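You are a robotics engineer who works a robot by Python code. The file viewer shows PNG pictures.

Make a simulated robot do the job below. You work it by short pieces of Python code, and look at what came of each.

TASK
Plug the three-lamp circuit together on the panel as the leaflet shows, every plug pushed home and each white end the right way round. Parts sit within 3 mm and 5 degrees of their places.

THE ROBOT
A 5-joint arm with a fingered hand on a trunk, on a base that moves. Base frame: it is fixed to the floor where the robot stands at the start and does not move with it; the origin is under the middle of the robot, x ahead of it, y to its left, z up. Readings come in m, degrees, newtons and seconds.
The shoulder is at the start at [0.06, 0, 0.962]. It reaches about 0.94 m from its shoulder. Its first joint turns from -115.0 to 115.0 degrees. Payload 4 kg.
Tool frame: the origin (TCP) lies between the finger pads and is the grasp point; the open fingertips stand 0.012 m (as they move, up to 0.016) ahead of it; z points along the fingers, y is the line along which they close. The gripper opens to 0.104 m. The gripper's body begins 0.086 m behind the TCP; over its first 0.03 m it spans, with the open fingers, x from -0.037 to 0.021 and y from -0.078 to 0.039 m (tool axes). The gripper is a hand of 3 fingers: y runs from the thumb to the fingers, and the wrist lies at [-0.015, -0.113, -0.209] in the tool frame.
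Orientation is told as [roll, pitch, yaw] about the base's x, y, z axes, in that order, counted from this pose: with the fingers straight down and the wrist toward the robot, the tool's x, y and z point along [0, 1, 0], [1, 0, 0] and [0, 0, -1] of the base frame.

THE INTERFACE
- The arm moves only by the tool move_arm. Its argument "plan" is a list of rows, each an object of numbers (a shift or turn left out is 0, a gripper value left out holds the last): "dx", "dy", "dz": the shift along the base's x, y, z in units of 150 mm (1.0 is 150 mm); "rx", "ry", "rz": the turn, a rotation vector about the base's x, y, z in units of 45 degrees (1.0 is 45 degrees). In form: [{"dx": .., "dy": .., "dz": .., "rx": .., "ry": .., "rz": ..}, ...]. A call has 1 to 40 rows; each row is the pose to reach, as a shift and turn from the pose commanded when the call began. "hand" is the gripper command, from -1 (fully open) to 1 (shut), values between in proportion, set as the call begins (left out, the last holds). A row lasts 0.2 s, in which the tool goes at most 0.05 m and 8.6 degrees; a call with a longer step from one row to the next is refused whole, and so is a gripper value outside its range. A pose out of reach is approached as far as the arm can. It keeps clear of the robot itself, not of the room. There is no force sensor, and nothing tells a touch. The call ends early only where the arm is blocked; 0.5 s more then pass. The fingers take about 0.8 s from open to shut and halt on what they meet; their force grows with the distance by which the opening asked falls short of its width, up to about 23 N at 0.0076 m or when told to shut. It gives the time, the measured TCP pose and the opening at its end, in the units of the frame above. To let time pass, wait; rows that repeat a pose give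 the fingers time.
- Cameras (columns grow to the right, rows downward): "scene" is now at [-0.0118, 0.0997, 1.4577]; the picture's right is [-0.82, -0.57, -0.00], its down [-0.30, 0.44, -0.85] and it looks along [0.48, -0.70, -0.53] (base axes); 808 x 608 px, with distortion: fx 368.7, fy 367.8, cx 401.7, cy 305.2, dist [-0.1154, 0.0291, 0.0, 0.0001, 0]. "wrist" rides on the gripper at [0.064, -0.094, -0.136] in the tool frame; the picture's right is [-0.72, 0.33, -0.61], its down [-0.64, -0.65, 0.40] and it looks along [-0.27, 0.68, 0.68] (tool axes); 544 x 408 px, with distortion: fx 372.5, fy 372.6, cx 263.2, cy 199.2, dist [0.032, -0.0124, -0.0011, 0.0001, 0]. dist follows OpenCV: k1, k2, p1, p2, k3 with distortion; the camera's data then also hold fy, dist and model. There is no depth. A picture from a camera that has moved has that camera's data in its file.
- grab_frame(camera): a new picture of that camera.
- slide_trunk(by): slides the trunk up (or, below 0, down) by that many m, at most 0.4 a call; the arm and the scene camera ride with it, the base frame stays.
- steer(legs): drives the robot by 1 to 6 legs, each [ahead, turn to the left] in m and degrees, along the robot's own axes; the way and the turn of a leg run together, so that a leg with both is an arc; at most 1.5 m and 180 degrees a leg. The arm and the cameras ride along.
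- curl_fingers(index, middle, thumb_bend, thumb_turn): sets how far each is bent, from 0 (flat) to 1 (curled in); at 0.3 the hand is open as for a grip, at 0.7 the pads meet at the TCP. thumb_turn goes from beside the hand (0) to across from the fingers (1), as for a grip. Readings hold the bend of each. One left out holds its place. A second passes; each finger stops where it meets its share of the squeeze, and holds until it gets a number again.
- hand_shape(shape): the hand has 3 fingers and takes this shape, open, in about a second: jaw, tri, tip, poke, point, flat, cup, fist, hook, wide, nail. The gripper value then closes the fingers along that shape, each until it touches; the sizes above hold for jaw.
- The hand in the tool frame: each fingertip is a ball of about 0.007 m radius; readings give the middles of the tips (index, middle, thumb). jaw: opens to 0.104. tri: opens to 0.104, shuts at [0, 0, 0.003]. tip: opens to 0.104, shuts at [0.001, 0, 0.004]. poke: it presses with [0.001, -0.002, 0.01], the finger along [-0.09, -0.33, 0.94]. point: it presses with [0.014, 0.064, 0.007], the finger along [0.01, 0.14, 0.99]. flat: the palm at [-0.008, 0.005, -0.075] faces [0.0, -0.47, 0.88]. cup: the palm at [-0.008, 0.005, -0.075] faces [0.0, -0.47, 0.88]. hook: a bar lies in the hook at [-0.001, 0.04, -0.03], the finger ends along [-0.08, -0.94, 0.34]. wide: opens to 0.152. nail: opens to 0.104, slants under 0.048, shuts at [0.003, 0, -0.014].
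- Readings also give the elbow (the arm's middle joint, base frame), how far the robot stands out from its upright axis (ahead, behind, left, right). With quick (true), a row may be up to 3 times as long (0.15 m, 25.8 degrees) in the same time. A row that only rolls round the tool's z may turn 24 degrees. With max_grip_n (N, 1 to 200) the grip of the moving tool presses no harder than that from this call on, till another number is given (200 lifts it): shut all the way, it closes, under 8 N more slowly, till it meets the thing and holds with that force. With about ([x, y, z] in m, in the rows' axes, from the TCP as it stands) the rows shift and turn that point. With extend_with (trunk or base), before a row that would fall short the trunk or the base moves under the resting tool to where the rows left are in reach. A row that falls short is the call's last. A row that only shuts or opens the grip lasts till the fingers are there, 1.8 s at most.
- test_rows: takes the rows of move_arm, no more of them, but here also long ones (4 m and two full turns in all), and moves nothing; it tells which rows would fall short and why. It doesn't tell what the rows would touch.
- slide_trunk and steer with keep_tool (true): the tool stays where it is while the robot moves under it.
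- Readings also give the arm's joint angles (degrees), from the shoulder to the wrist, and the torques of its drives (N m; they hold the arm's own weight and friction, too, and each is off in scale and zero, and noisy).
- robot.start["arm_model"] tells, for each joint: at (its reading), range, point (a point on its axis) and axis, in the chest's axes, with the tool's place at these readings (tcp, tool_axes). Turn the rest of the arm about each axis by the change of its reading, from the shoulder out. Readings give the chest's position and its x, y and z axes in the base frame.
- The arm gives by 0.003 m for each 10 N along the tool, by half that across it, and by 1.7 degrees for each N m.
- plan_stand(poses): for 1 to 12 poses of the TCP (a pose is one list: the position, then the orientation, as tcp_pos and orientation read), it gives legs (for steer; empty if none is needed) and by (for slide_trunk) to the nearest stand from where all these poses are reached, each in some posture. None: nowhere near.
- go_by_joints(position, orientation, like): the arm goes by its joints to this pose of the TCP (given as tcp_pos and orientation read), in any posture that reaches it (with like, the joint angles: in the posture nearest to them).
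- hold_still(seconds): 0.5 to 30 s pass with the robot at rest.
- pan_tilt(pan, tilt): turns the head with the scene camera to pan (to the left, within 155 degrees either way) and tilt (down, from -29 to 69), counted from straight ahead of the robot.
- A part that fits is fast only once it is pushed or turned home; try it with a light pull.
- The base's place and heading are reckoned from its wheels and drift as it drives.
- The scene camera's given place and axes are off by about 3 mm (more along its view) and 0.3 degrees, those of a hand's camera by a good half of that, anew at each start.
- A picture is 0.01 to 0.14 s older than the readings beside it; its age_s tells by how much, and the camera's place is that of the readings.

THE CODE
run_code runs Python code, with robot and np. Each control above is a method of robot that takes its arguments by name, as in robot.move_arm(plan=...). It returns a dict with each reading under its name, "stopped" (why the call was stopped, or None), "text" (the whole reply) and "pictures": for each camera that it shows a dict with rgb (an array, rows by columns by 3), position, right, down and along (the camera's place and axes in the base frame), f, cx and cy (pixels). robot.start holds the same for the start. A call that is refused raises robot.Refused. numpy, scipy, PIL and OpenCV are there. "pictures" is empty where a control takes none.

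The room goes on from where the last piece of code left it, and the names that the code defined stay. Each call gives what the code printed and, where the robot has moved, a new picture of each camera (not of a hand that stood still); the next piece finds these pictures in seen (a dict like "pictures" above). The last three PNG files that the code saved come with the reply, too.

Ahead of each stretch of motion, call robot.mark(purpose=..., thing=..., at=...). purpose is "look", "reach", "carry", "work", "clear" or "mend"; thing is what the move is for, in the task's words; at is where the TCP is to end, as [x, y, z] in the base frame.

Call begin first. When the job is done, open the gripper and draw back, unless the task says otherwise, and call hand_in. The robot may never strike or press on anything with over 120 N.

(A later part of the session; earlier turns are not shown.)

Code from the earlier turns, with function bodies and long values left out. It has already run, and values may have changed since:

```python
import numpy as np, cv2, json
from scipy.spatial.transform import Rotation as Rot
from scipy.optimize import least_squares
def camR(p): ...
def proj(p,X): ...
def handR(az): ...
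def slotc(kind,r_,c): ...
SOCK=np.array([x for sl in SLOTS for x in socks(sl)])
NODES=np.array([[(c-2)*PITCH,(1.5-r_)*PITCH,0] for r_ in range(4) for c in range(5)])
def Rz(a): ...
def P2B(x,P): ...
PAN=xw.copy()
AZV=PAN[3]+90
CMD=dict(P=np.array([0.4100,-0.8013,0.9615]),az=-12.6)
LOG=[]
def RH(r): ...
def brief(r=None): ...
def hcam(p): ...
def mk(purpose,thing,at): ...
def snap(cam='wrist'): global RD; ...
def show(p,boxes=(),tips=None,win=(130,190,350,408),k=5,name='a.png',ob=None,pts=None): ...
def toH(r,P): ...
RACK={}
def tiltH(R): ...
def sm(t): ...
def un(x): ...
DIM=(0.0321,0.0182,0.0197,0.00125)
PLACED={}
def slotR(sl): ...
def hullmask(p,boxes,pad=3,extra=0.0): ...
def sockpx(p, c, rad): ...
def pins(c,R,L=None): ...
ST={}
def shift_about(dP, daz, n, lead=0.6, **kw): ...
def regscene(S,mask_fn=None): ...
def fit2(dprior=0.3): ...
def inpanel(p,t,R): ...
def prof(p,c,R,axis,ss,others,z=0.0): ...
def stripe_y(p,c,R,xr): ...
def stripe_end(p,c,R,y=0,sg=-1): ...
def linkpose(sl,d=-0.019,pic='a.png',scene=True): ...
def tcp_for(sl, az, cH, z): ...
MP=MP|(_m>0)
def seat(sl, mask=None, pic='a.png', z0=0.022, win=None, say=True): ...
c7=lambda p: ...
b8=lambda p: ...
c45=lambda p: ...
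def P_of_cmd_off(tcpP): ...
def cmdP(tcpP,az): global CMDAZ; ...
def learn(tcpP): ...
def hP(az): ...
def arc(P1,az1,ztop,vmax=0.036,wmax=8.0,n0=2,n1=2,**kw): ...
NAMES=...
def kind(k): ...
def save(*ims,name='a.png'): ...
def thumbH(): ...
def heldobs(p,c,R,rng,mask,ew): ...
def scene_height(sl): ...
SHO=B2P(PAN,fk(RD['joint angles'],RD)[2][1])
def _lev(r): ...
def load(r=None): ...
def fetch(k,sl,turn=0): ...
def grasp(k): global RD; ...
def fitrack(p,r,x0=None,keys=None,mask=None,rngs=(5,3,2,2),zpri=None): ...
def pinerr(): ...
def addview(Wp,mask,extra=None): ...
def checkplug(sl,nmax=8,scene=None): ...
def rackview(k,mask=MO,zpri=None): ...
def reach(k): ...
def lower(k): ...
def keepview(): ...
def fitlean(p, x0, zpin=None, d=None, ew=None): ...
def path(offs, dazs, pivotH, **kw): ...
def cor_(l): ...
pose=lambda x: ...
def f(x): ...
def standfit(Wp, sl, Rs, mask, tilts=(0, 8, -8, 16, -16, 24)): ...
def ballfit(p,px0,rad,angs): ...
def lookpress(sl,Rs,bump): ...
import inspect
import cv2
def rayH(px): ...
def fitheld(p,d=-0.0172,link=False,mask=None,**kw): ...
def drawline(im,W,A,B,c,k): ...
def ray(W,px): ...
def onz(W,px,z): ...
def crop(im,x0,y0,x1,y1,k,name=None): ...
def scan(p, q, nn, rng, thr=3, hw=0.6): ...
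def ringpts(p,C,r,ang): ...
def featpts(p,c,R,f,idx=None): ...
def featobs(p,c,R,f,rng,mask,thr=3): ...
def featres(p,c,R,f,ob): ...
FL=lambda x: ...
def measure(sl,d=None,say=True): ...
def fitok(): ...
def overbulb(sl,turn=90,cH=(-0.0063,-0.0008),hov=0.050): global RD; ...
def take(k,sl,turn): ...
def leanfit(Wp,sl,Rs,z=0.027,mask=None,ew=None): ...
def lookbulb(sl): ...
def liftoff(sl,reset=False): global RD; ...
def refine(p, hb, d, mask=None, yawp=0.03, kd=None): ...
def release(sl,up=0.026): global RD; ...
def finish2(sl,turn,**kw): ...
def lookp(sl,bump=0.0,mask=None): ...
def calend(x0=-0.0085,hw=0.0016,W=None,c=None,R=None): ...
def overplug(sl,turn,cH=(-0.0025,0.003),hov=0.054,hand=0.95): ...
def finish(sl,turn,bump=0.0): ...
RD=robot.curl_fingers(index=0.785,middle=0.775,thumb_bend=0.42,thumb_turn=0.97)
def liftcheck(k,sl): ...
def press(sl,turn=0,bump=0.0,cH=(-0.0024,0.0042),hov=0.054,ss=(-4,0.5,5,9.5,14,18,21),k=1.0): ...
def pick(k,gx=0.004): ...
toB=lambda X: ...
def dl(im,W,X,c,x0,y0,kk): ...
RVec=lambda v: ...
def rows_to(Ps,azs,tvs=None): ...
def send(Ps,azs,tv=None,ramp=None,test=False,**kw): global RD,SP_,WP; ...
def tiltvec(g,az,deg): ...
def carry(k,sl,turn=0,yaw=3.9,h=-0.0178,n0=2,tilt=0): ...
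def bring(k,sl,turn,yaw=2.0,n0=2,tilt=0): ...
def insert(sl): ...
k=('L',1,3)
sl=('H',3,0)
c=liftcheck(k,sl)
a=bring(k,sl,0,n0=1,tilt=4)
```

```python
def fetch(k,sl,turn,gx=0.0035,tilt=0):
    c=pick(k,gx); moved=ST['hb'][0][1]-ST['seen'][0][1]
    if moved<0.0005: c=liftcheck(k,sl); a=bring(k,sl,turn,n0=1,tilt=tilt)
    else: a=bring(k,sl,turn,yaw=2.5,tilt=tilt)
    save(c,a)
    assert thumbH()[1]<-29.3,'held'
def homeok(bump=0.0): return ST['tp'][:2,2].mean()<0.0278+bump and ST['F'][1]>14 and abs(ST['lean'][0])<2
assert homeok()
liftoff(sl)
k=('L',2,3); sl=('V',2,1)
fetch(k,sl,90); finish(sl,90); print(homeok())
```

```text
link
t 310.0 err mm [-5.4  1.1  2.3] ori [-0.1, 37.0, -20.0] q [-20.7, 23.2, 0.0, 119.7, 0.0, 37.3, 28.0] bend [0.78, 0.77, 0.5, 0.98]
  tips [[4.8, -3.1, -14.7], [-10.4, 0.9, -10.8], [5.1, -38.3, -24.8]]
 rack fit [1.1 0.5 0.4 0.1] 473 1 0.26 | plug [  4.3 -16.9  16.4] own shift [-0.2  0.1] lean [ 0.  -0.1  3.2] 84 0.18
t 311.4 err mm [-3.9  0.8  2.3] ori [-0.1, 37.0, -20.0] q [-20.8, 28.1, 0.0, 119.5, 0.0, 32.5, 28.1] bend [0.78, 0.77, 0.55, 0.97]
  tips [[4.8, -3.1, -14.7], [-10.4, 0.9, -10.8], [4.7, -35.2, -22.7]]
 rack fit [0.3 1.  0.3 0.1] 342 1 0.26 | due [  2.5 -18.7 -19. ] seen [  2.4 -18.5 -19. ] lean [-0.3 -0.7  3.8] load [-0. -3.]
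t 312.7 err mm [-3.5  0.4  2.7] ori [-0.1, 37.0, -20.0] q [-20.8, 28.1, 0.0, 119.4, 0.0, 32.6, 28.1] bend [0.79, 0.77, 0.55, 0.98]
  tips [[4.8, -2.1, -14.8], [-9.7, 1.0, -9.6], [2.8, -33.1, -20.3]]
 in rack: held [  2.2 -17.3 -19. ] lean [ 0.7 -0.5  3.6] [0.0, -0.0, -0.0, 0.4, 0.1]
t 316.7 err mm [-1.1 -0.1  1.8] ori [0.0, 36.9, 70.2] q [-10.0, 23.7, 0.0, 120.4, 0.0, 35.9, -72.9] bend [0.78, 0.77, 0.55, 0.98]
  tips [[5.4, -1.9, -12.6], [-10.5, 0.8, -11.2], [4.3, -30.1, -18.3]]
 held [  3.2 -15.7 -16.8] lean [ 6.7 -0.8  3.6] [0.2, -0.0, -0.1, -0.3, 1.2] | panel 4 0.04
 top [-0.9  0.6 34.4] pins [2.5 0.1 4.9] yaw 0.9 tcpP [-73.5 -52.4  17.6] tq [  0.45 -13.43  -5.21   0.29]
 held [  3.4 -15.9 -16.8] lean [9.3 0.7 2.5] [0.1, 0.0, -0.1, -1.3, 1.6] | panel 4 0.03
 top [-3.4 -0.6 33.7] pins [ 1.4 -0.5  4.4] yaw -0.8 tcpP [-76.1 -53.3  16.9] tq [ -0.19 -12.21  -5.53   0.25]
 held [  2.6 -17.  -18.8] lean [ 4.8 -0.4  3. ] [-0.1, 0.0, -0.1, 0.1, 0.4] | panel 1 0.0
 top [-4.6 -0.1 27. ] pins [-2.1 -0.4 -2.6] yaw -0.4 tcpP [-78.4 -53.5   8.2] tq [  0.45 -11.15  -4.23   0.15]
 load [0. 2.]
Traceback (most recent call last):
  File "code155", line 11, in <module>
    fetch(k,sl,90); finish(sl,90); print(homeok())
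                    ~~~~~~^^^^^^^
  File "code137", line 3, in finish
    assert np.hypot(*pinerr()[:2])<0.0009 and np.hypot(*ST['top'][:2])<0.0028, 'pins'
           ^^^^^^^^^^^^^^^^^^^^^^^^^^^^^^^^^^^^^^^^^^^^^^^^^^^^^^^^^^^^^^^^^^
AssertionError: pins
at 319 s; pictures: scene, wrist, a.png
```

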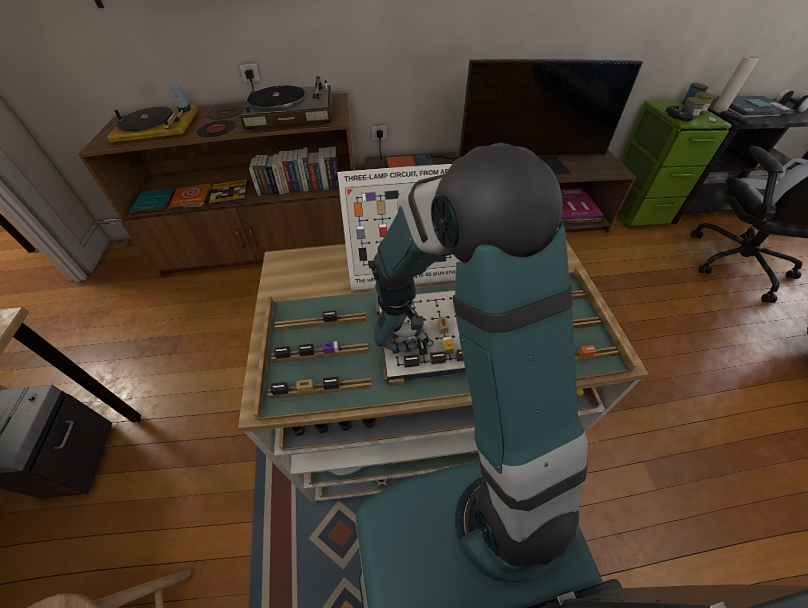

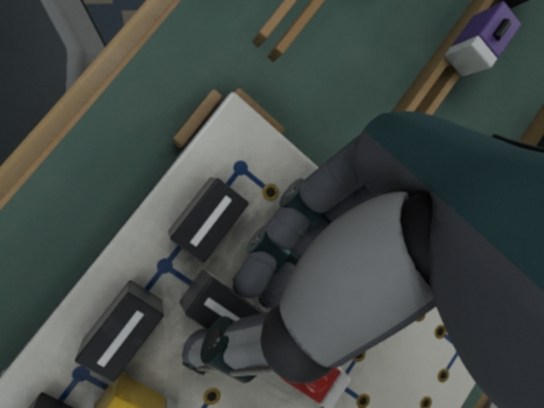

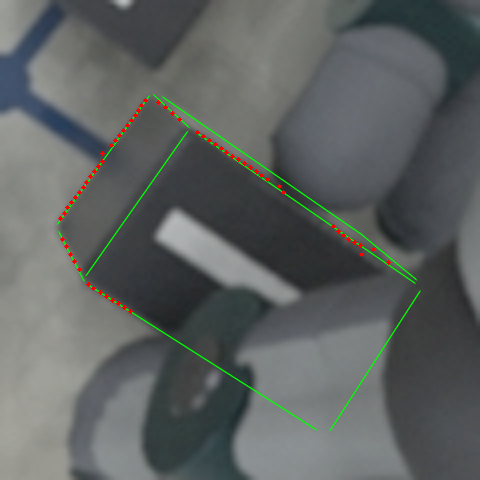

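```python
print(np.shape(NODES), NODES[:2])
def nodepx(Hc,X,t,R,mask,search):
    # middle of a blue node dot: blob first, then its rim between the tracks
    im=Hc['rgb'].astype(np.float32); c=proj(Hc,X)[0]; dep=(X-Hc['position'])@Hc['along']; rd=0.0036*Hc['f']/dep
    n=int(search+rd*1.6+2); x0,y0=int(c[0])-n,int(c[1])-n
    if x0<0 or y0<0 or x0+2*n+1>im.shape[1] or y0+2*n+1>im.shape[0]: return None
    w=im[y0:y0+2*n+1,x0:x0+2*n+1]; bl=np.clip((w[...,2]-w[...,0])/(w.sum(-1)+20)-.04,0,.12); bl=cv2.GaussianBlur(bl,(0,0),rd*.55)
    yy,xx=np.mgrid[:2*n+1,:2*n+1]; bl[np.hypot(xx+x0-c[0],yy+y0-c[1])>search]=0; j=np.unravel_index(bl.argmax(),bl.shape)
    if bl[j]<.07: return None
    o=np.array([j[1]+x0,j[0]+y0],float); ang=np.radians(np.concatenate([q+np.arange(33,58,4) for q in (0,90,180,270)]))
    off=proj(Hc,X+(0.0036*np.c_[np.cos(ang),np.sin(ang),0*ang])@R.T)-c; nn=off/np.linalg.norm(off,axis=1)[:,None]; sc=1.0
    for rng in (3,1.8):
        ob=[b for b in scan(Hc,o+off*sc,nn,rng,8) if not mask[int(b[1][1]),int(b[1][0])]]
        if len({b[0]//7 for b in ob})<4: return None
        I=[b[0] for b in ob]; Q=np.array([b[1] for b in ob])
        f=least_squares(lambda x:((x[:2]+off[I]*x[2]-Q)*nn[I]).sum(1),np.r_[o,sc],loss='soft_l1',f_scale=.3); o,sc=f.x[:2],f.x[2]
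    return o if np.median(abs(f.fun))<.3 and .75<sc<1.3 else None
ND=np.array(NODES,float).reshape(-1,np.shape(NODES)[-1]); ND=ND if ND.shape[1]==3 else np.c_[ND,np.zeros(len(ND))]
def fitpan(p,r,mask,held=None,t0=None,R0_=None):
    Hc=hcam(p)
    if t0 is None: R0_=RH(r).T@Rz(PAN[3]); t0=toH(r,PAN[:3])
    piv=R0_.T@(-t0); x=np.zeros(6)
    def pose(x): R=R0_@Rot.from_rotvec(np.radians(x[3:])).as_matrix(); return t0+R0_@piv-R@piv+x[:3]*1e-3,R
    for it in range(3):
        t,R=pose(x); X=SOCK@R.T+t; dep=(X-Hc['position'])@Hc['along']; pr=proj(Hc,X); rad=0.0044*Hc['f']/dep
        m=mask|hullmask(Hc,[(R@(slotc(*s_)+[0,0,.02])+t,R@slotR(s_)) for s_ in PLACED]+([held] if held else []),extra=0.01)
        m1=mask|hullmask(Hc,[(R@(slotc(*s_)+[0,0,.02])+t,R@slotR(s_)) for s_ in PLACED]+([held] if held else []),pad=1,extra=0.0)
        dist=cv2.distanceTransform((~m).astype(np.uint8),cv2.DIST_L2,3)
        ok=[];U=[];Y=[]
        for j,(c,rd) in enumerate(zip(pr,rad)):
            if dep[j]<.08 or not(0<c[0]<543 and 0<c[1]<407) or np.hypot(*((X[j]-Hc['position'])@camR(Hc))[:2])/dep[j]>1.1 or dist[int(c[1]),int(c[0])]<rd*.9: continue
            o=sockpx(Hc,c,rd)
            if o is not None and np.linalg.norm(o-c)<(rd*1.3 if it==0 else 2): ok.append(j);U.append(o);Y.append(SOCK[j])
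        nn=0
        for N in ND:
            Xn=R@N+t; dn=(Xn-Hc['position'])@Hc['along']
            if dn<.08 or np.hypot(*((Xn-Hc['position'])@camR(Hc))[:2])/dn>1.0: continue
            c=proj(Hc,Xn)[0]
            if not(0<c[0]<543 and 0<c[1]<407) or m1[int(c[1]),int(c[0])]: continue
            o=nodepx(Hc,Xn,t,R,m1,9 if it==0 else 3)
            if o is not None: U.append(o);Y.append(N); nn+=1
        U=np.array(U); Y=np.array(Y)
        def f(x): t,R=pose(x); return np.r_[(proj(Hc,Y@R.T+t)-U).ravel(),x[3:5]*0.5,x[2]*.03]
        o=least_squares(f,x,loss='soft_l1',f_scale=.2); x=o.x
    return (*pose(x),dict(x=x,n=len(U),nn=nn,rms=round(float(o.fun[:-3].std()),2),ok=ok,Y=Y))
a=measure(sl,d=-0.0188); print(ST['pinfo']['x'].round(2),ST['pinfo']['nn'])
a=measure(sl,d=-0.0188+ST['top'][2]-0.027)
Hc=hcam(ST['p']); save(show(Hc,[ST['hb'][:2]],win=(0,0,544,408),k=2,name=None,pts=ST['pinfo']['Y']@ST['R'].T+ST['t']),a)
```

```text
(20, 3) [[-0.114   0.0855  0.    ]
 [-0.057   0.0855  0.    ]]
 held [  2.6 -17.  -18.8] lean [ 4.8 -0.2  2.9] [-0.0, 0.0, -0.1, 0.1, 0.4] | panel 3 0.01
 top [-2.7  0.5 27. ] pins [-0.2  0.2 -2.6] yaw 0.2 tcpP [-76.5 -53.1   8.2] tq [  0.45 -11.15  -4.23   0.15]
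[ 0.07  2.24 -0.54  0.02  0.03  0.11] 2
 held [  2.6 -17.  -18.8] lean [ 4.8 -0.4  3. ] [-0.1, 0.0, -0.1, 0.1, 0.4] | panel 3 0.01
 top [-2.7  0.5 27. ] pins [-0.2  0.2 -2.6] yaw 0.3 tcpP [-76.5 -53.1   8.2] tq [  0.45 -11.15  -4.23   0.15]
at 319 s; pictures: a.png
```

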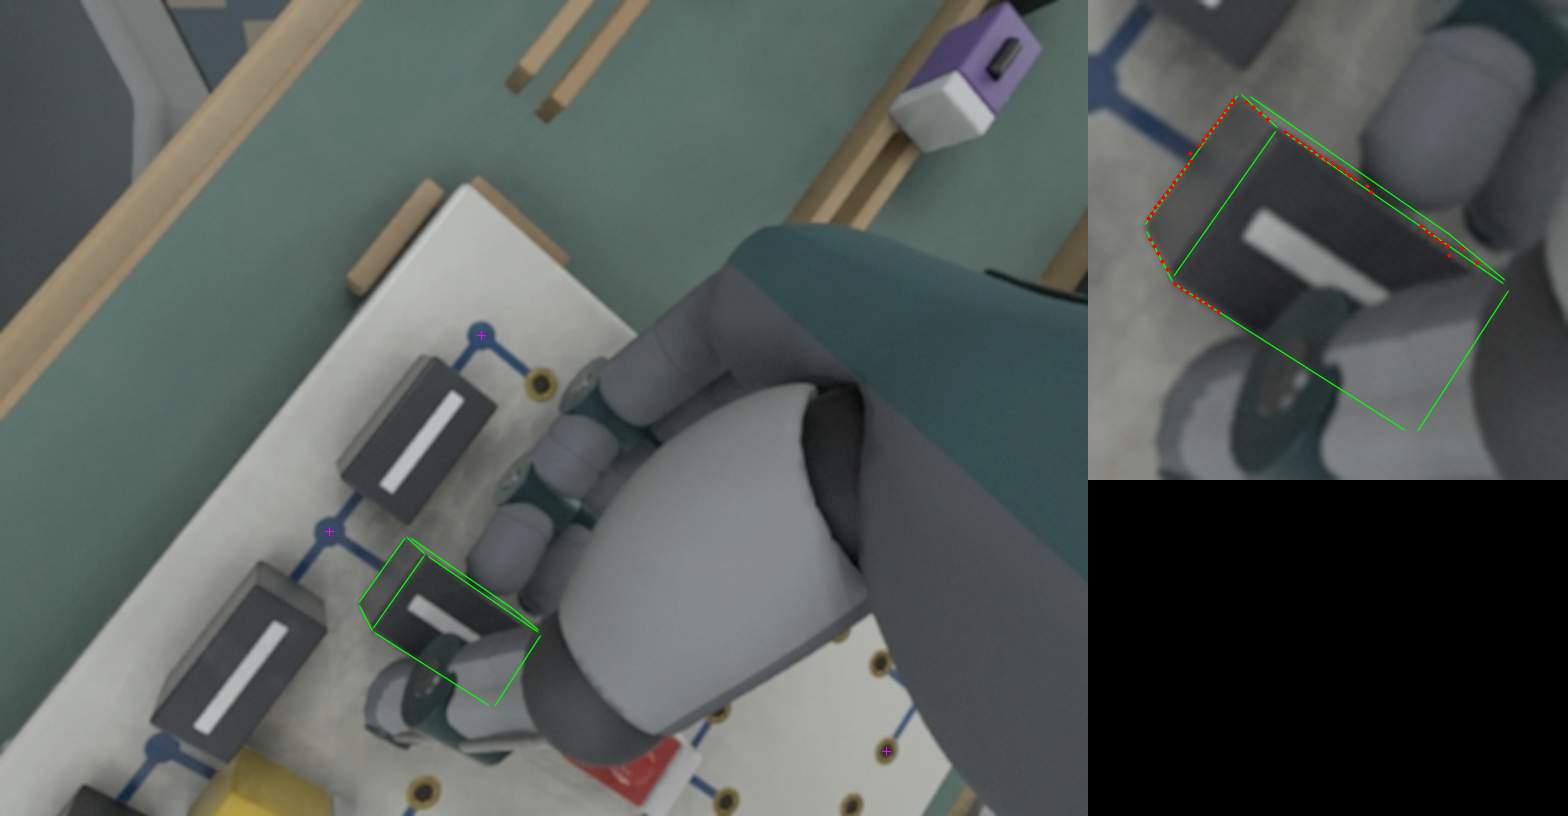

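```python
src=inspect.getsource(fitpan).replace("m=mask|hullmask(Hc,[(R@(slotc(*s_)+[0,0,.02])+t,R@slotR(s_)) for s_ in PLACED]+([held] if held else []),extra=0.01)",
 "m=mask|hullmask(Hc,[(R@(slotc(*s_)+[0,0,.02 if s_ in HOME else .027])+t,R@slotR(s_)) for s_ in PLACED]+([held] if held else []),pad=2,extra=0.003)")
exec(src); FITPAN_SRC=src
measure(sl,d=-0.0188); print(ST['pinfo']['n'],ST['pinfo']['nn'])
def finish2(sl,turn,bump=0.0,a=None):
    assert np.hypot(*pinerr()[:2])<0.0009 and np.hypot(*ST['top'][:2])<0.0033, 'pins'
    b=release(sl); save(b)
    assert np.abs(ST['stand'][0]-slotc(*sl))[:2].max()<0.0035 and ST['sres']<.5, 'stand'
    c=press(sl,turn,bump); save(*([a] if a is not None else []),b,c); print('home:',homeok(bump))
def finish(sl,turn,bump=0.0):
    a=insert(sl); save(a); finish2(sl,turn,bump,a)
finish2(sl,90)
```

```text
held [  2.6 -17.  -18.8] lean [ 4.8 -0.4  3. ] [-0.1, 0.0, -0.1, 0.1, 0.4] | panel 3 0.01
 top [-2.7  0.5 27. ] pins [-0.2  0.2 -2.6] yaw 0.3 tcpP [-76.5 -53.1   8.1] tq [  0.45 -11.15  -4.23   0.15]
3 2
 stands: top [-1.4  0.8 27. ] lean,play [-2.9  1.4 -0.   0.1] res 0.06 90 tcpP [-78.6 -53.4  32.8]
t 323.0 err mm [-2.1  2.8  9.9] ori [-1.0, 36.8, 72.1] q [-8.0, 20.7, 0.0, 122.8, 0.0, 35.7, -77.4] bend [0.72, 0.72, 0.69, 1.0]
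  tips [[6.2, 0.1, 3.5], [-11.3, 0.5, 1.2], [-0.9, -10.5, -3.5]]
 lean,play [-0.7  0.1 -0.3 -0.1] top [-0.6 -0.1 19.7] tips [[-0.0, -7.5, 25.1], [-0.2, 10.0, 27.6], [10.6, -0.6, 32.2]] tcpP [-56.9 -58.3  28.7] tq [-0.19 -2.43  1.11  0.2 ] [ 3. 20.]
home: True
at 323 s; pictures: scene, wrist, a.png
```

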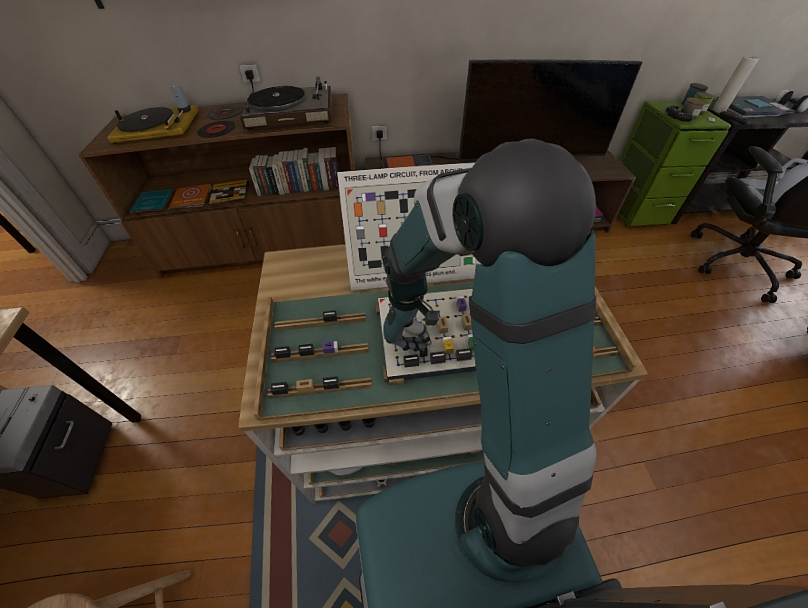

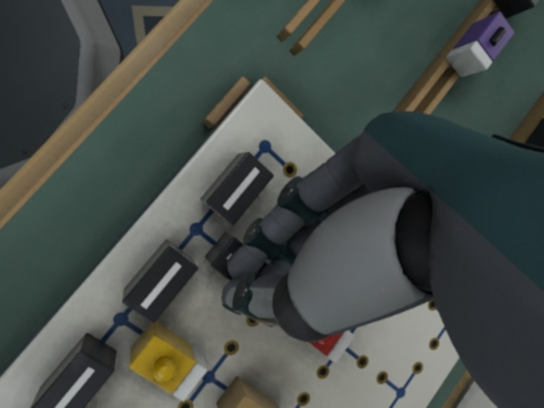

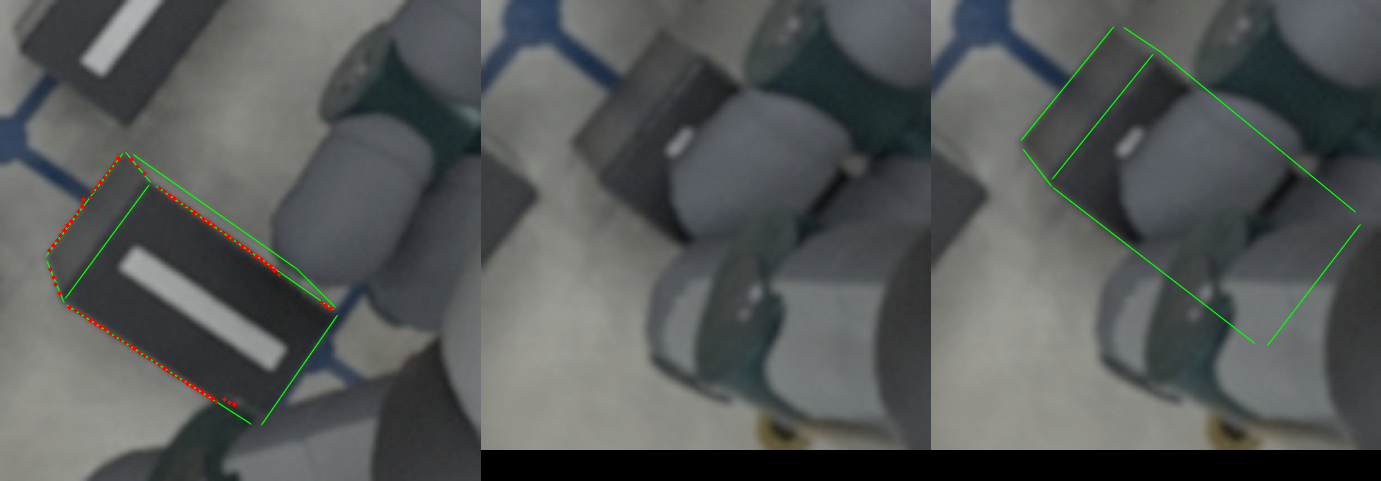

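```python
def holepx(Hc,X,R,mask):
    c=proj(Hc,X)[0]; ang=np.linspace(0,2*np.pi,20,endpoint=False); off=proj(Hc,X+(0.0022*np.c_[np.cos(ang),np.sin(ang),0*ang])@R.T)-c
    r=np.abs(off).max()+3
    if not(r<c[0]<543-r and r<c[1]<407-r) or mask[int(c[1]),int(c[0])]: return None
    nn=off/np.linalg.norm(off,axis=1)[:,None]; o=c.copy(); sc=1.0; im=Hc['rgb'].astype(float)
    for rng in (2.2,1.5):
        ob=[b for b in scan(Hc,o+off*sc,nn,rng,8)]
        if len(ob)<17: return None
        I=[b[0] for b in ob]; Q=np.array([b[1] for b in ob])
        f=least_squares(lambda x:((x[:2]+off[I]*x[2]-Q)*nn[I]).sum(1),np.r_[o,sc],loss='soft_l1',f_scale=.3); o,sc=f.x[:2],f.x[2]
    if not(np.median(abs(f.fun))<.25 and .7<sc<1.3 and np.linalg.norm(o-c)<2.5): return None
    ring=np.clip(np.round(o+off*1.55).astype(int),0,[543,407]); rc=im[ring[:,1],ring[:,0]]; mid=im[int(round(o[1])),int(round(o[0]))]
    return o if np.mean(rc[:,0]>rc[:,2]+12)>.8 and mid.mean()<rc.mean()*.75 else None
src=FITPAN_SRC.replace("        nn=0\n","""        if it:
            for j,c in enumerate(pr):
                if j in ok or dep[j]<.08 or np.hypot(*((X[j]-Hc['position'])@camR(Hc))[:2])/dep[j]>1.0: continue
                o=holepx(Hc,X[j],R,m1&~mask|cv2.erode(mask.astype(np.uint8),np.ones((9,9),np.uint8)).astype(bool))
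                if o is not None: ok.append(j);U.append(o);Y.append(SOCK[j])
        nn=0
""")
exec(src); FITPAN_SRC=src
p=ST['p']; t,R,i=fitpan(p,RD,MP); print(i['x'].round(2),i['n'],i['nn'],i['rms'],(R.T@(-t)*1000).round(1))
save(show(hcam(p),[],win=(0,0,544,408),k=2,name=None,pts=i['Y']@R.T+t))
```

```text
[ 0.87  2.73  0.57 -0.07  0.07  0.02] 8 4 0.11 [-56.8 -58.3  28.6]
at 323 s; pictures: a.png
```

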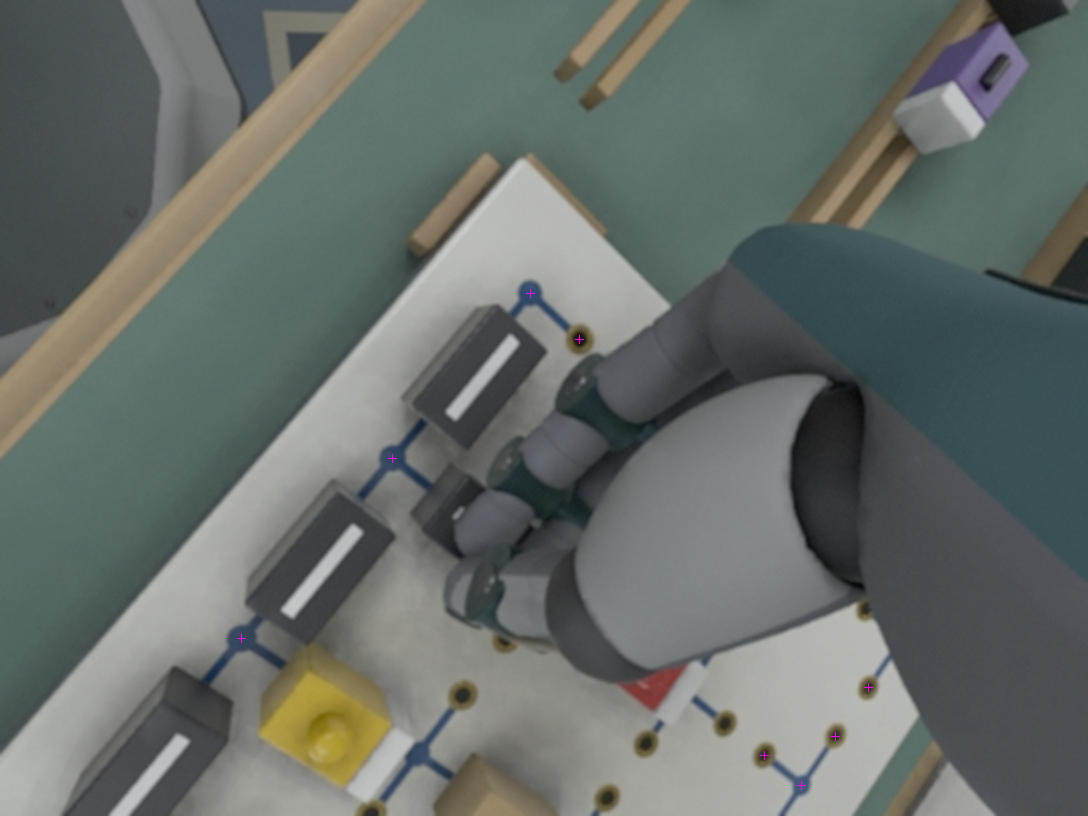

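```python
liftoff(sl)
k=('L',1,0); sl=('V',2,0)
fetch(k,sl,90); print(ST['pinfo']['x'].round(1),ST['pinfo']['nn'])
if ST['pinfo']['n']>=4 and ST['pinfo']['nn']>=2: finish(sl,90)
```

```text
link
t 328.9 err mm [-3.7  0.9  0.4] ori [-0.2, 37.2, -20.1] q [-31.6, 44.6, 0.0, 81.1, 0.0, 54.5, 38.9] bend [0.78, 0.77, 0.51, 0.97]
  tips [[5.4, -1.3, -13.0], [-10.2, 1.0, -11.3], [5.5, -38.0, -24.3]]
 rack fit [ 1.   2.   0.7 -0.2] 145 0 0.3 | plug [  3.8 -17.6  16.5] own shift [-0.1 -0.2] lean [-0.2 -0.2  3. ] 84 0.16
t 330.3 err mm [-3.8  1.7  1.8] ori [-0.2, 37.2, -20.1] q [-31.7, 47.8, 0.0, 81.7, 0.0, 50.6, 38.9] bend [0.78, 0.77, 0.55, 0.97]
  tips [[5.4, -1.3, -13.0], [-10.2, 1.0, -11.3], [5.0, -35.5, -23.3]]
 rack fit [1.4 0.2 0.4 0.5] 117 0 0.3 | due [  3.  -18.  -18.1] seen [  3.1 -17.8 -18.1] lean [-0.9 -0.9  4. ] load [-0. -1.]
t 331.4 err mm [-3.9  1.4  2.3] ori [-0.2, 37.2, -20.1] q [-31.7, 47.8, 0.0, 81.7, 0.0, 50.7, 38.9] bend [0.78, 0.77, 0.54, 0.98]
  tips [[4.6, -1.7, -14.0], [-10.2, 1.0, -11.3], [2.5, -33.0, -19.0]]
 in rack: held [  3.2 -17.6 -18.1] lean [-1.5 -0.7  6. ] [0.0, -0.0, -0.0, -0.9, -0.6]
 lifted: held [  3.4 -16.9 -15.9] lean [ 0.1 -1.2  7.3] {0: 0.1, 5: -0.0, 6: -0.0, 2: -0.1, 7: -0.9} thumb [  2.5 -32.1 -19.1]
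t 335.9 err mm [-5.   1.6  1.4] ori [-0.1, 37.0, 65.8] q [-17.0, 25.9, 0.0, 116.4, 0.0, 37.8, -61.5] bend [0.78, 0.77, 0.55, 0.98]
  tips [[4.9, -1.9, -12.7], [-10.2, 1.0, -11.3], [2.5, -32.1, -19.1]]
 held [  3.6 -16.8 -15.9] lean [ 0.2 -0.5  7.2] [0.1, -0.0, -0.0, 0.4, -0.4] | panel 4 0.03
 top [ 0.4 -0.7 34.6] pins [ 0.5 -1.   4.9] yaw -0.1 tcpP [-129.7  -52.    18.7] tq [  0.07 -14.25  -5.29   0.21]
[0.5 2.6 0.7 0.  0.1 0.1] 2
 held [  2.9 -17.6 -15.9] lean [-1.3 -1.1  7.3] [0.0, -0.0, 0.0, 0.5, -0.7] | panel 5 0.05
 top [ 0.6  1.  27. ] pins [-0.1  0.5 -2.7] yaw -0.1 tcpP [-130.4  -50.9   11. ] tq [  0.24 -12.5   -4.5    0.06]
 load [0. 1.]
 stands: top [ 0.5  0.3 27. ] lean,play [ 1.1  0.7 -0.   0. ] res 0.05 90 tcpP [-132.8  -52.3   34.2]
t 342.0 err mm [-1.4  2.   8.9] ori [-0.8, 36.9, 72.1] q [-15.7, 22.8, 0.0, 119.4, 0.0, 37.1, -69.5] bend [0.72, 0.72, 0.7, 1.0]
  tips [[5.9, 0.3, 2.9], [-10.3, 1.5, 1.8], [0.4, -10.7, -2.9]]
 lean,play [-0.5  0.4 -0.2 -0.1] top [-0.5  0.2 19.8] tips [[-0.4, -6.5, 25.8], [-1.4, 9.7, 27.1], [10.7, -1.2, 31.6]] tcpP [-114.   -57.6   28.8] tq [ 0.68 -4.19  0.47  0.12] [ 3. 17.]
home: True
at 342 s; pictures: scene, wrist, a.png
```

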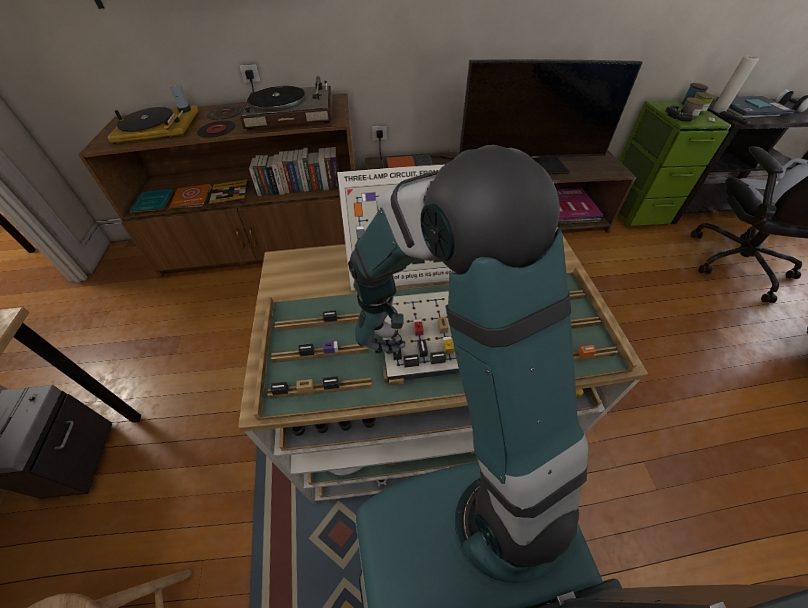

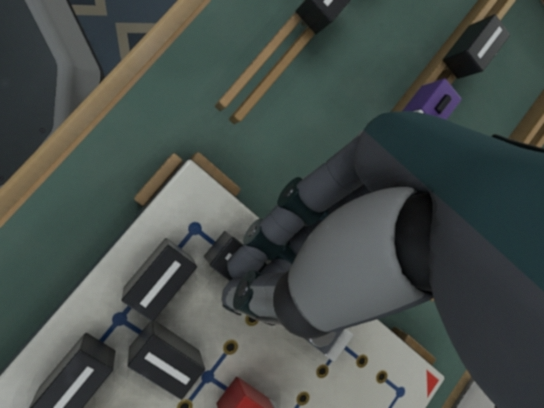

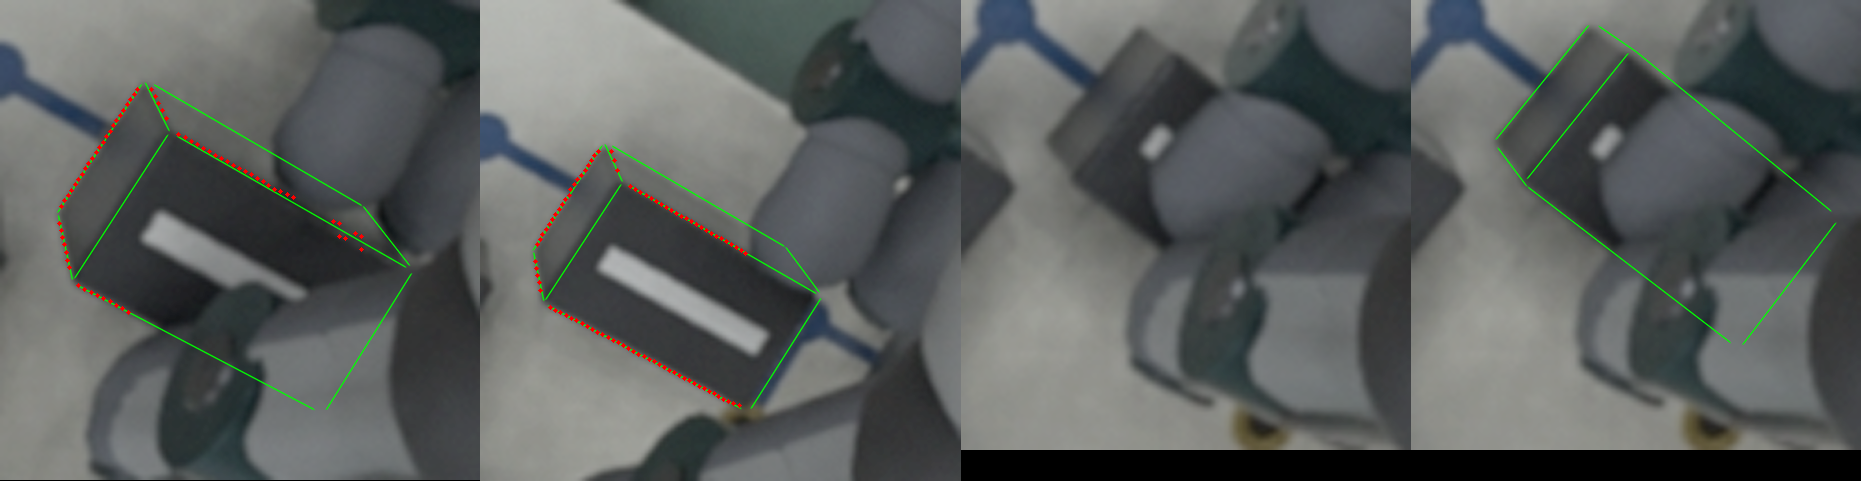

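```python
liftoff(sl)
k=('L',2,0); sl=('H',2,3)
fetch(k,sl,0); print(ST['pinfo']['x'].round(1),ST['pinfo']['nn'])
finish(sl,0)
```

```text
link
t 347.9 err mm [-4.7  2.5  1.7] ori [0.0, 37.0, -20.0] q [-37.6, 34.5, 0.0, 99.4, 0.0, 46.0, 44.9] bend [0.78, 0.77, 0.47, 0.97]
  tips [[4.6, -1.5, -13.5], [-9.7, 1.9, -10.7], [3.9, -38.2, -25.3]]
 rack fit [ 1.8 -0.1  1.1 -0.2] 190 0 0.29 | plug [  3.2 -19.2  18.3] own shift [0. 0.] lean [0.  0.  3.4] 85 0.2
t 349.4 err mm [-2.9  1.7  0.9] ori [0.1, 37.0, -19.9] q [-37.7, 38.3, 0.0, 100.3, 0.0, 41.3, 45.0] bend [0.78, 0.77, 0.47, 0.97]
  tips [[4.6, -1.5, -13.5], [-9.7, 1.9, -10.7], [3.9, -38.2, -25.3]]
 rack fit [1.8 1.1 1.2 0.5] 118 0 0.33 | due [  3.4 -17.4 -19.7] seen [  3.4 -17.3 -19.7] lean [-0.9 -0.7  3.7] load [-0. -1.]
t 350.4 err mm [-3.1  1.5  1.4] ori [0.1, 37.0, -19.9] q [-37.7, 38.3, 0.0, 100.3, 0.0, 41.4, 45.0] bend [0.78, 0.77, 0.51, 0.98]
  tips [[5.0, -0.5, -12.5], [-9.7, 1.9, -10.7], [3.6, -32.6, -19.4]]
 in rack: held [  3.7 -16.4 -19.7] lean [-0.4 -0.5  3.6] [-0.1, 0.0, -0.1, -1.1, -0.3]
t 354.8 err mm [-3.3  1.3  2. ] ori [0.1, 37.0, -19.6] q [18.5, 31.1, 0.0, 107.6, 0.0, 41.4, -11.6] bend [0.78, 0.77, 0.52, 0.98]
  tips [[5.0, -0.5, -12.5], [-9.5, 1.3, -10.8], [3.2, -31.4, -18.5]]
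 held [  3.9 -14.9 -17.5] lean [ 8.2 -0.5  3.3] [0.1, 0.0, -0.2, -1.2, 1.6] | panel 19 0.1
 top [-0.6  3.1 34.4] pins [-1.  -1.1  5. ] yaw 0.6 tcpP [ 89.5 -10.7  16.9] tq [  0.38 -15.6   -5.39   0.14]
[ 1.1  0.2  0.  -0.   0.2 -0. ] 6
 held [  3.4 -16.8 -17.3] lean [ 1.8 -0.3  3.8] [0.0, 0.0, -0.0, 0.5, -0.2] | panel 19 0.13
 top [ 0.2  1.1 27. ] pins [ 0.1  0.2 -2.7] yaw 0.5 tcpP [ 90.2 -10.8   9.7] tq [  0.55 -13.12  -4.36   0.31]
 load [1. 2.]
 stands: top [-0.5 -0.9 27. ] lean,play [ 1.7 -0.7 -0.1 -0.1] res 0.22 93 tcpP [90.4 -9.9 34.1]
t 360.7 err mm [-1.  -0.2  9.6] ori [-0.2, 36.4, -17.1] q [18.0, 27.5, 0.0, 111.5, 0.0, 40.6, -13.7] bend [0.72, 0.72, 0.69, 1.0]
  tips [[5.6, 0.3, 2.7], [-10.7, 1.5, 2.0], [-0.2, -10.5, -3.5]]
 lean,play [ 0.2 -0.1 -0.2  0.4] top [-0.2  0.4 19.7] tips [[-7.9, 0.9, 25.8], [8.4, 2.1, 26.6], [-2.2, -9.9, 31.9]] tcpP [ 83.2 -27.9  28.5] tq [ 0.69 -3.14  0.87 -0.35] [ 2. 23.]
home: True
at 361 s; pictures: scene, wrist, a.png
```

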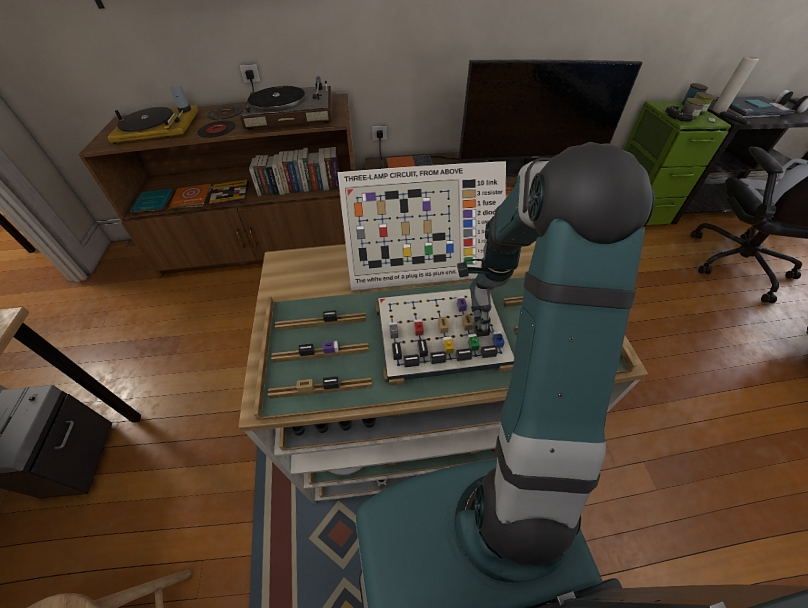

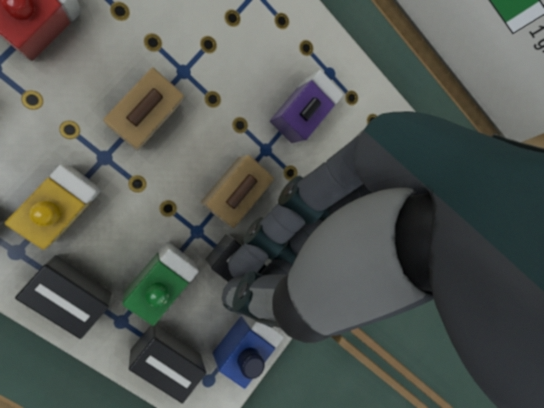

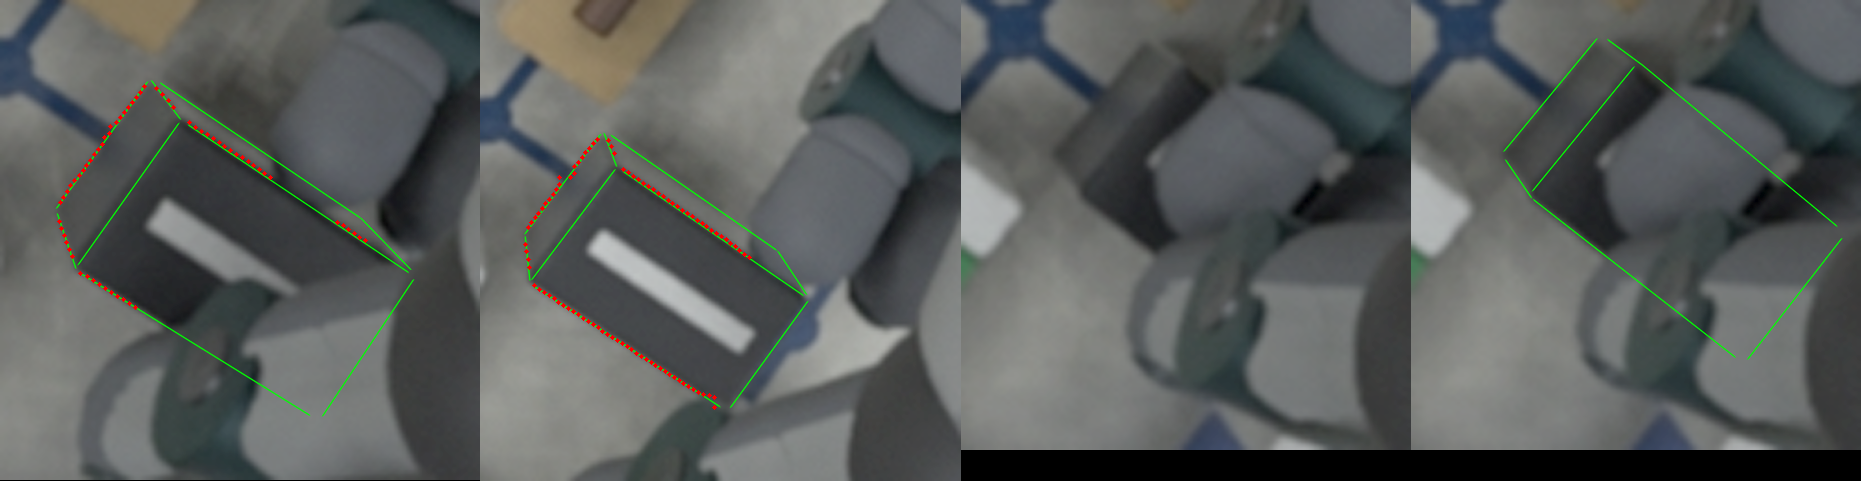

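```python
liftoff(sl)
k=('L',1,1); sl=('V',0,2)
fetch(k,sl,90); print(ST['pinfo']['x'].round(1),ST['pinfo']['nn'])
finish(sl,90)
```

```text
link
t 366.4 err mm [-3.5  0.7  1.6] ori [-0.3, 37.3, -20.0] q [-27.0, 40.3, 0.0, 89.2, 0.0, 50.9, 34.2] bend [0.78, 0.77, 0.5, 0.98]
  tips [[5.5, -1.9, -11.6], [-10.3, 1.2, -12.1], [5.9, -36.6, -24.6]]
 rack fit [0.5 1.2 1.3 0.1] 114 0 0.4 | plug [  3.4 -18.9  17.9] own shift [0.1 0.2] lean [-0.3 -0.2  3.3] 85 0.19
t 367.8 err mm [-3.9  1.1  2. ] ori [-0.2, 37.2, -20.0] q [-27.0, 43.6, 0.0, 90.1, 0.0, 46.6, 34.3] bend [0.78, 0.77, 0.36, 0.97]
  tips [[5.5, -1.9, -11.6], [-10.3, 1.2, -12.1], [3.5, -42.5, -26.2]]
 rack fit [ 1.2 -0.1  0.8  0.5] 118 0 0.28 | due [  3.9 -17.7 -19. ] seen [  3.8 -17.8 -19. ] lean [-1.2 -1.   4.3] load [ 0. -3.]
Traceback (most recent call last):
  File "code161", line 3, in <module>
    fetch(k,sl,90); print(ST['pinfo']['x'].round(1),ST['pinfo']['nn'])
    ~~~~~^^^^^^^^^
  File "code155", line 2, in fetch
    c=pick(k,gx); moved=ST['hb'][0][1]-ST['seen'][0][1]
  File "code145", line 8, in pick
    assert abs(ST['due'][2]+0.019)<0.0016 and RD['bend'][2]>0.38 and -0.0195<ST['due'][1]<-0.0163,'lowered'
           ^^^^^^^^^^^^^^^^^^^^^^^^^^^^^^^^^^^^^^^^^^^^^^^^^^^^^^^^^^^^^^^^^^^^^^^^^^^^^^^^^^^^^^
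AssertionError: lowered
at 368 s; pictures: scene, wrist, a.png
```

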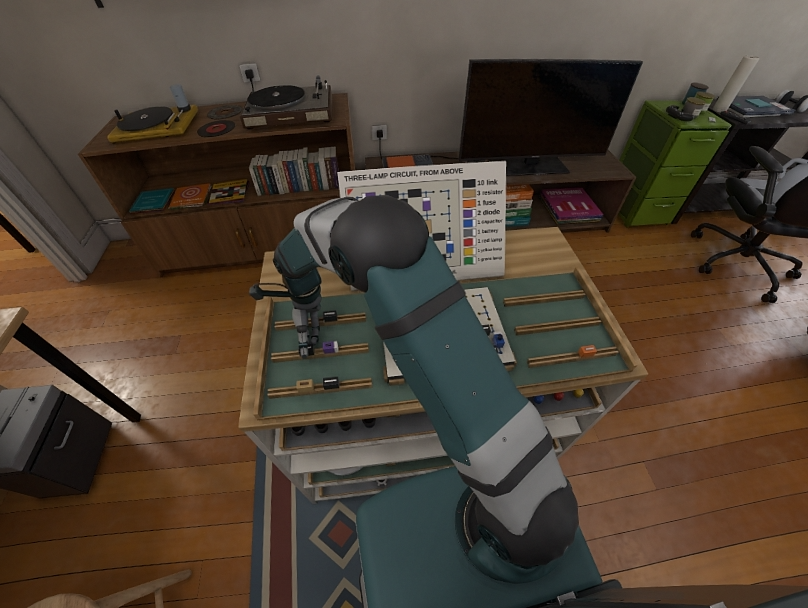

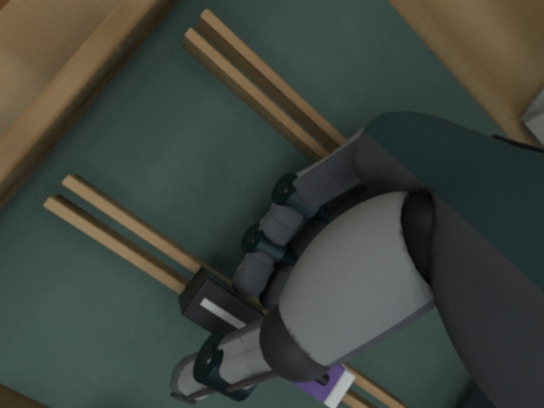

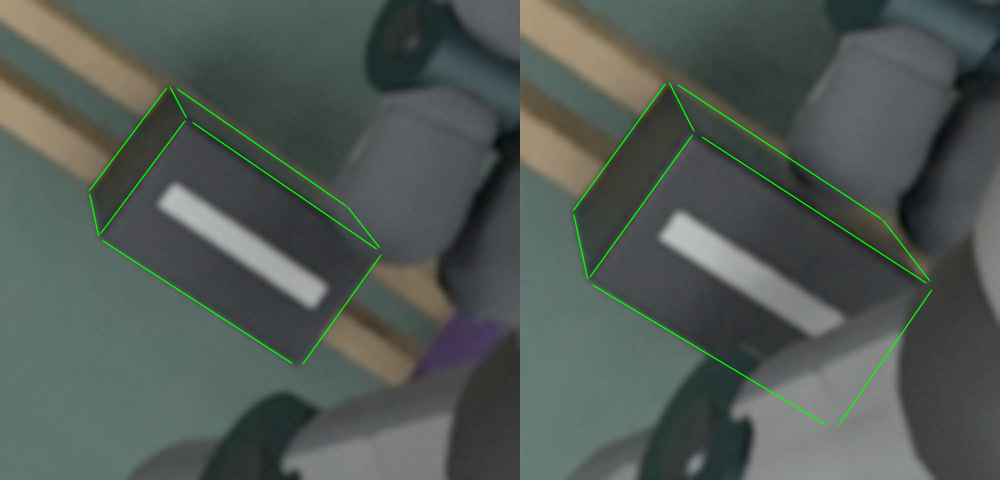

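```python
RD=robot.curl_fingers(thumb_bend=0.56,thumb_turn=0.97); brief()
p,_=snap(); hb=fitheld(p,d=ST['due'][2],link=True); print((hb[0]*1000).round(1),tiltH(hb[1]),hb[2]['per']); ST['hb']=hb; ST['gp']=p
save(show(hcam(p),[hb[:2]],win=(165,180,375,400),k=3.5,name=None))
```

```text
t 368.8 err mm [-4.   1.   2.3] ori [-0.2, 37.2, -20.0] q [-27.0, 43.6, 0.0, 90.1, 0.0, 46.6, 34.3] bend [0.78, 0.77, 0.54, 0.98]
  tips [[5.5, -1.9, -11.6], [-10.3, 1.2, -12.1], [3.3, -34.1, -18.9]]
[  3.8 -17.3 -19. ] [-0.7 -0.8  4.9] {0: 0.1, 5: -0.0, 6: -0.0, 2: -0.8, 7: -0.6}
at 369 s; pictures: scene, wrist, a.png
```

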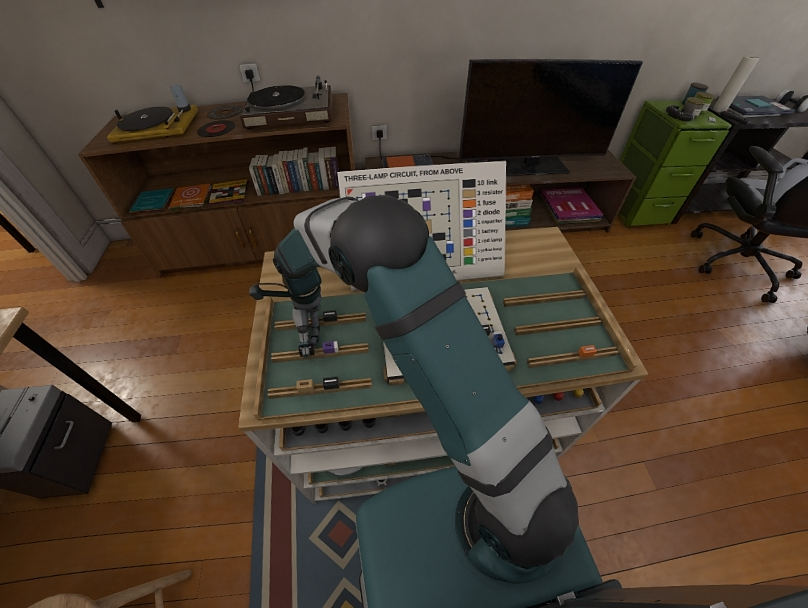

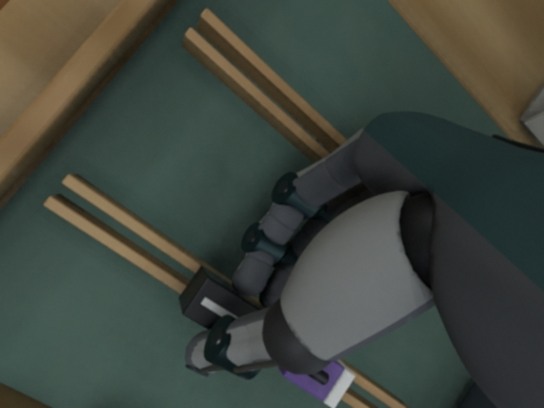

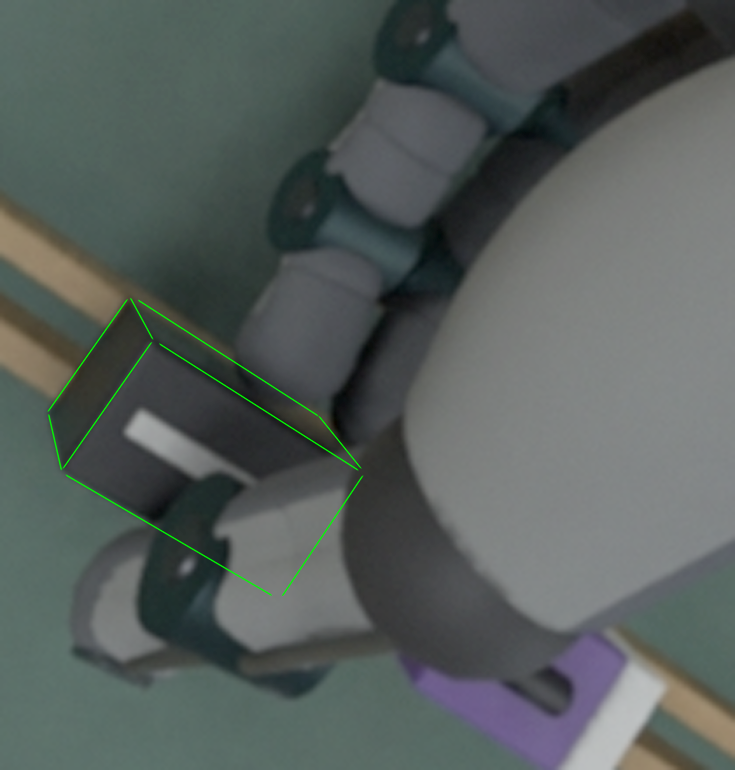

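```python
ST['d']=ST['due'][2]+0.0022
c=liftcheck(k,sl); a=bring(k,sl,90,n0=1); save(c,a)
assert thumbH()[1]<-29.3
finish(sl,90)
```

```text
lifted: held [  5.  -15.2 -16.8] lean [6.  1.  4.2] {0: 0.1, 5: -0.0, 6: -0.1, 2: -0.3, 7: 0.7} thumb [  3.7 -32.6 -18.3]
t 373.6 err mm [-4.8  1.4  3.6] ori [0.2, 37.0, 68.8] q [-0.6, 36.6, 0.0, 97.0, 0.0, 46.6, -80.7] bend [0.77, 0.77, 0.57, 0.98]
  tips [[5.0, -1.8, -10.0], [-10.3, 1.2, -12.1], [4.7, -30.8, -17.2]]
 held [  1.6 -14.2 -16.8] lean [  8.2 -17.    0.3] [1.1, 0.0, 0.0, -2.0, 1.4] | panel 21 0.16
 top [-3.1  3.1 36.3] pins [ 0.4 -6.   8.2] yaw -4.2 tcpP [-17.2  62.7  19.5] tq [ -0.05 -17.4   -6.1    0.22]
Traceback (most recent call last):
  File "code163", line 4, in <module>
    finish(sl,90)
    ~~~~~~^^^^^^^
  File "code157", line 11, in finish
    a=insert(sl); save(a); finish2(sl,turn,bump,a)
  File "code152", line 40, in insert
    assert fitok(),'fit'
           ~~~~~^^
AssertionError: fit
at 374 s; pictures: scene, wrist, a.png
```

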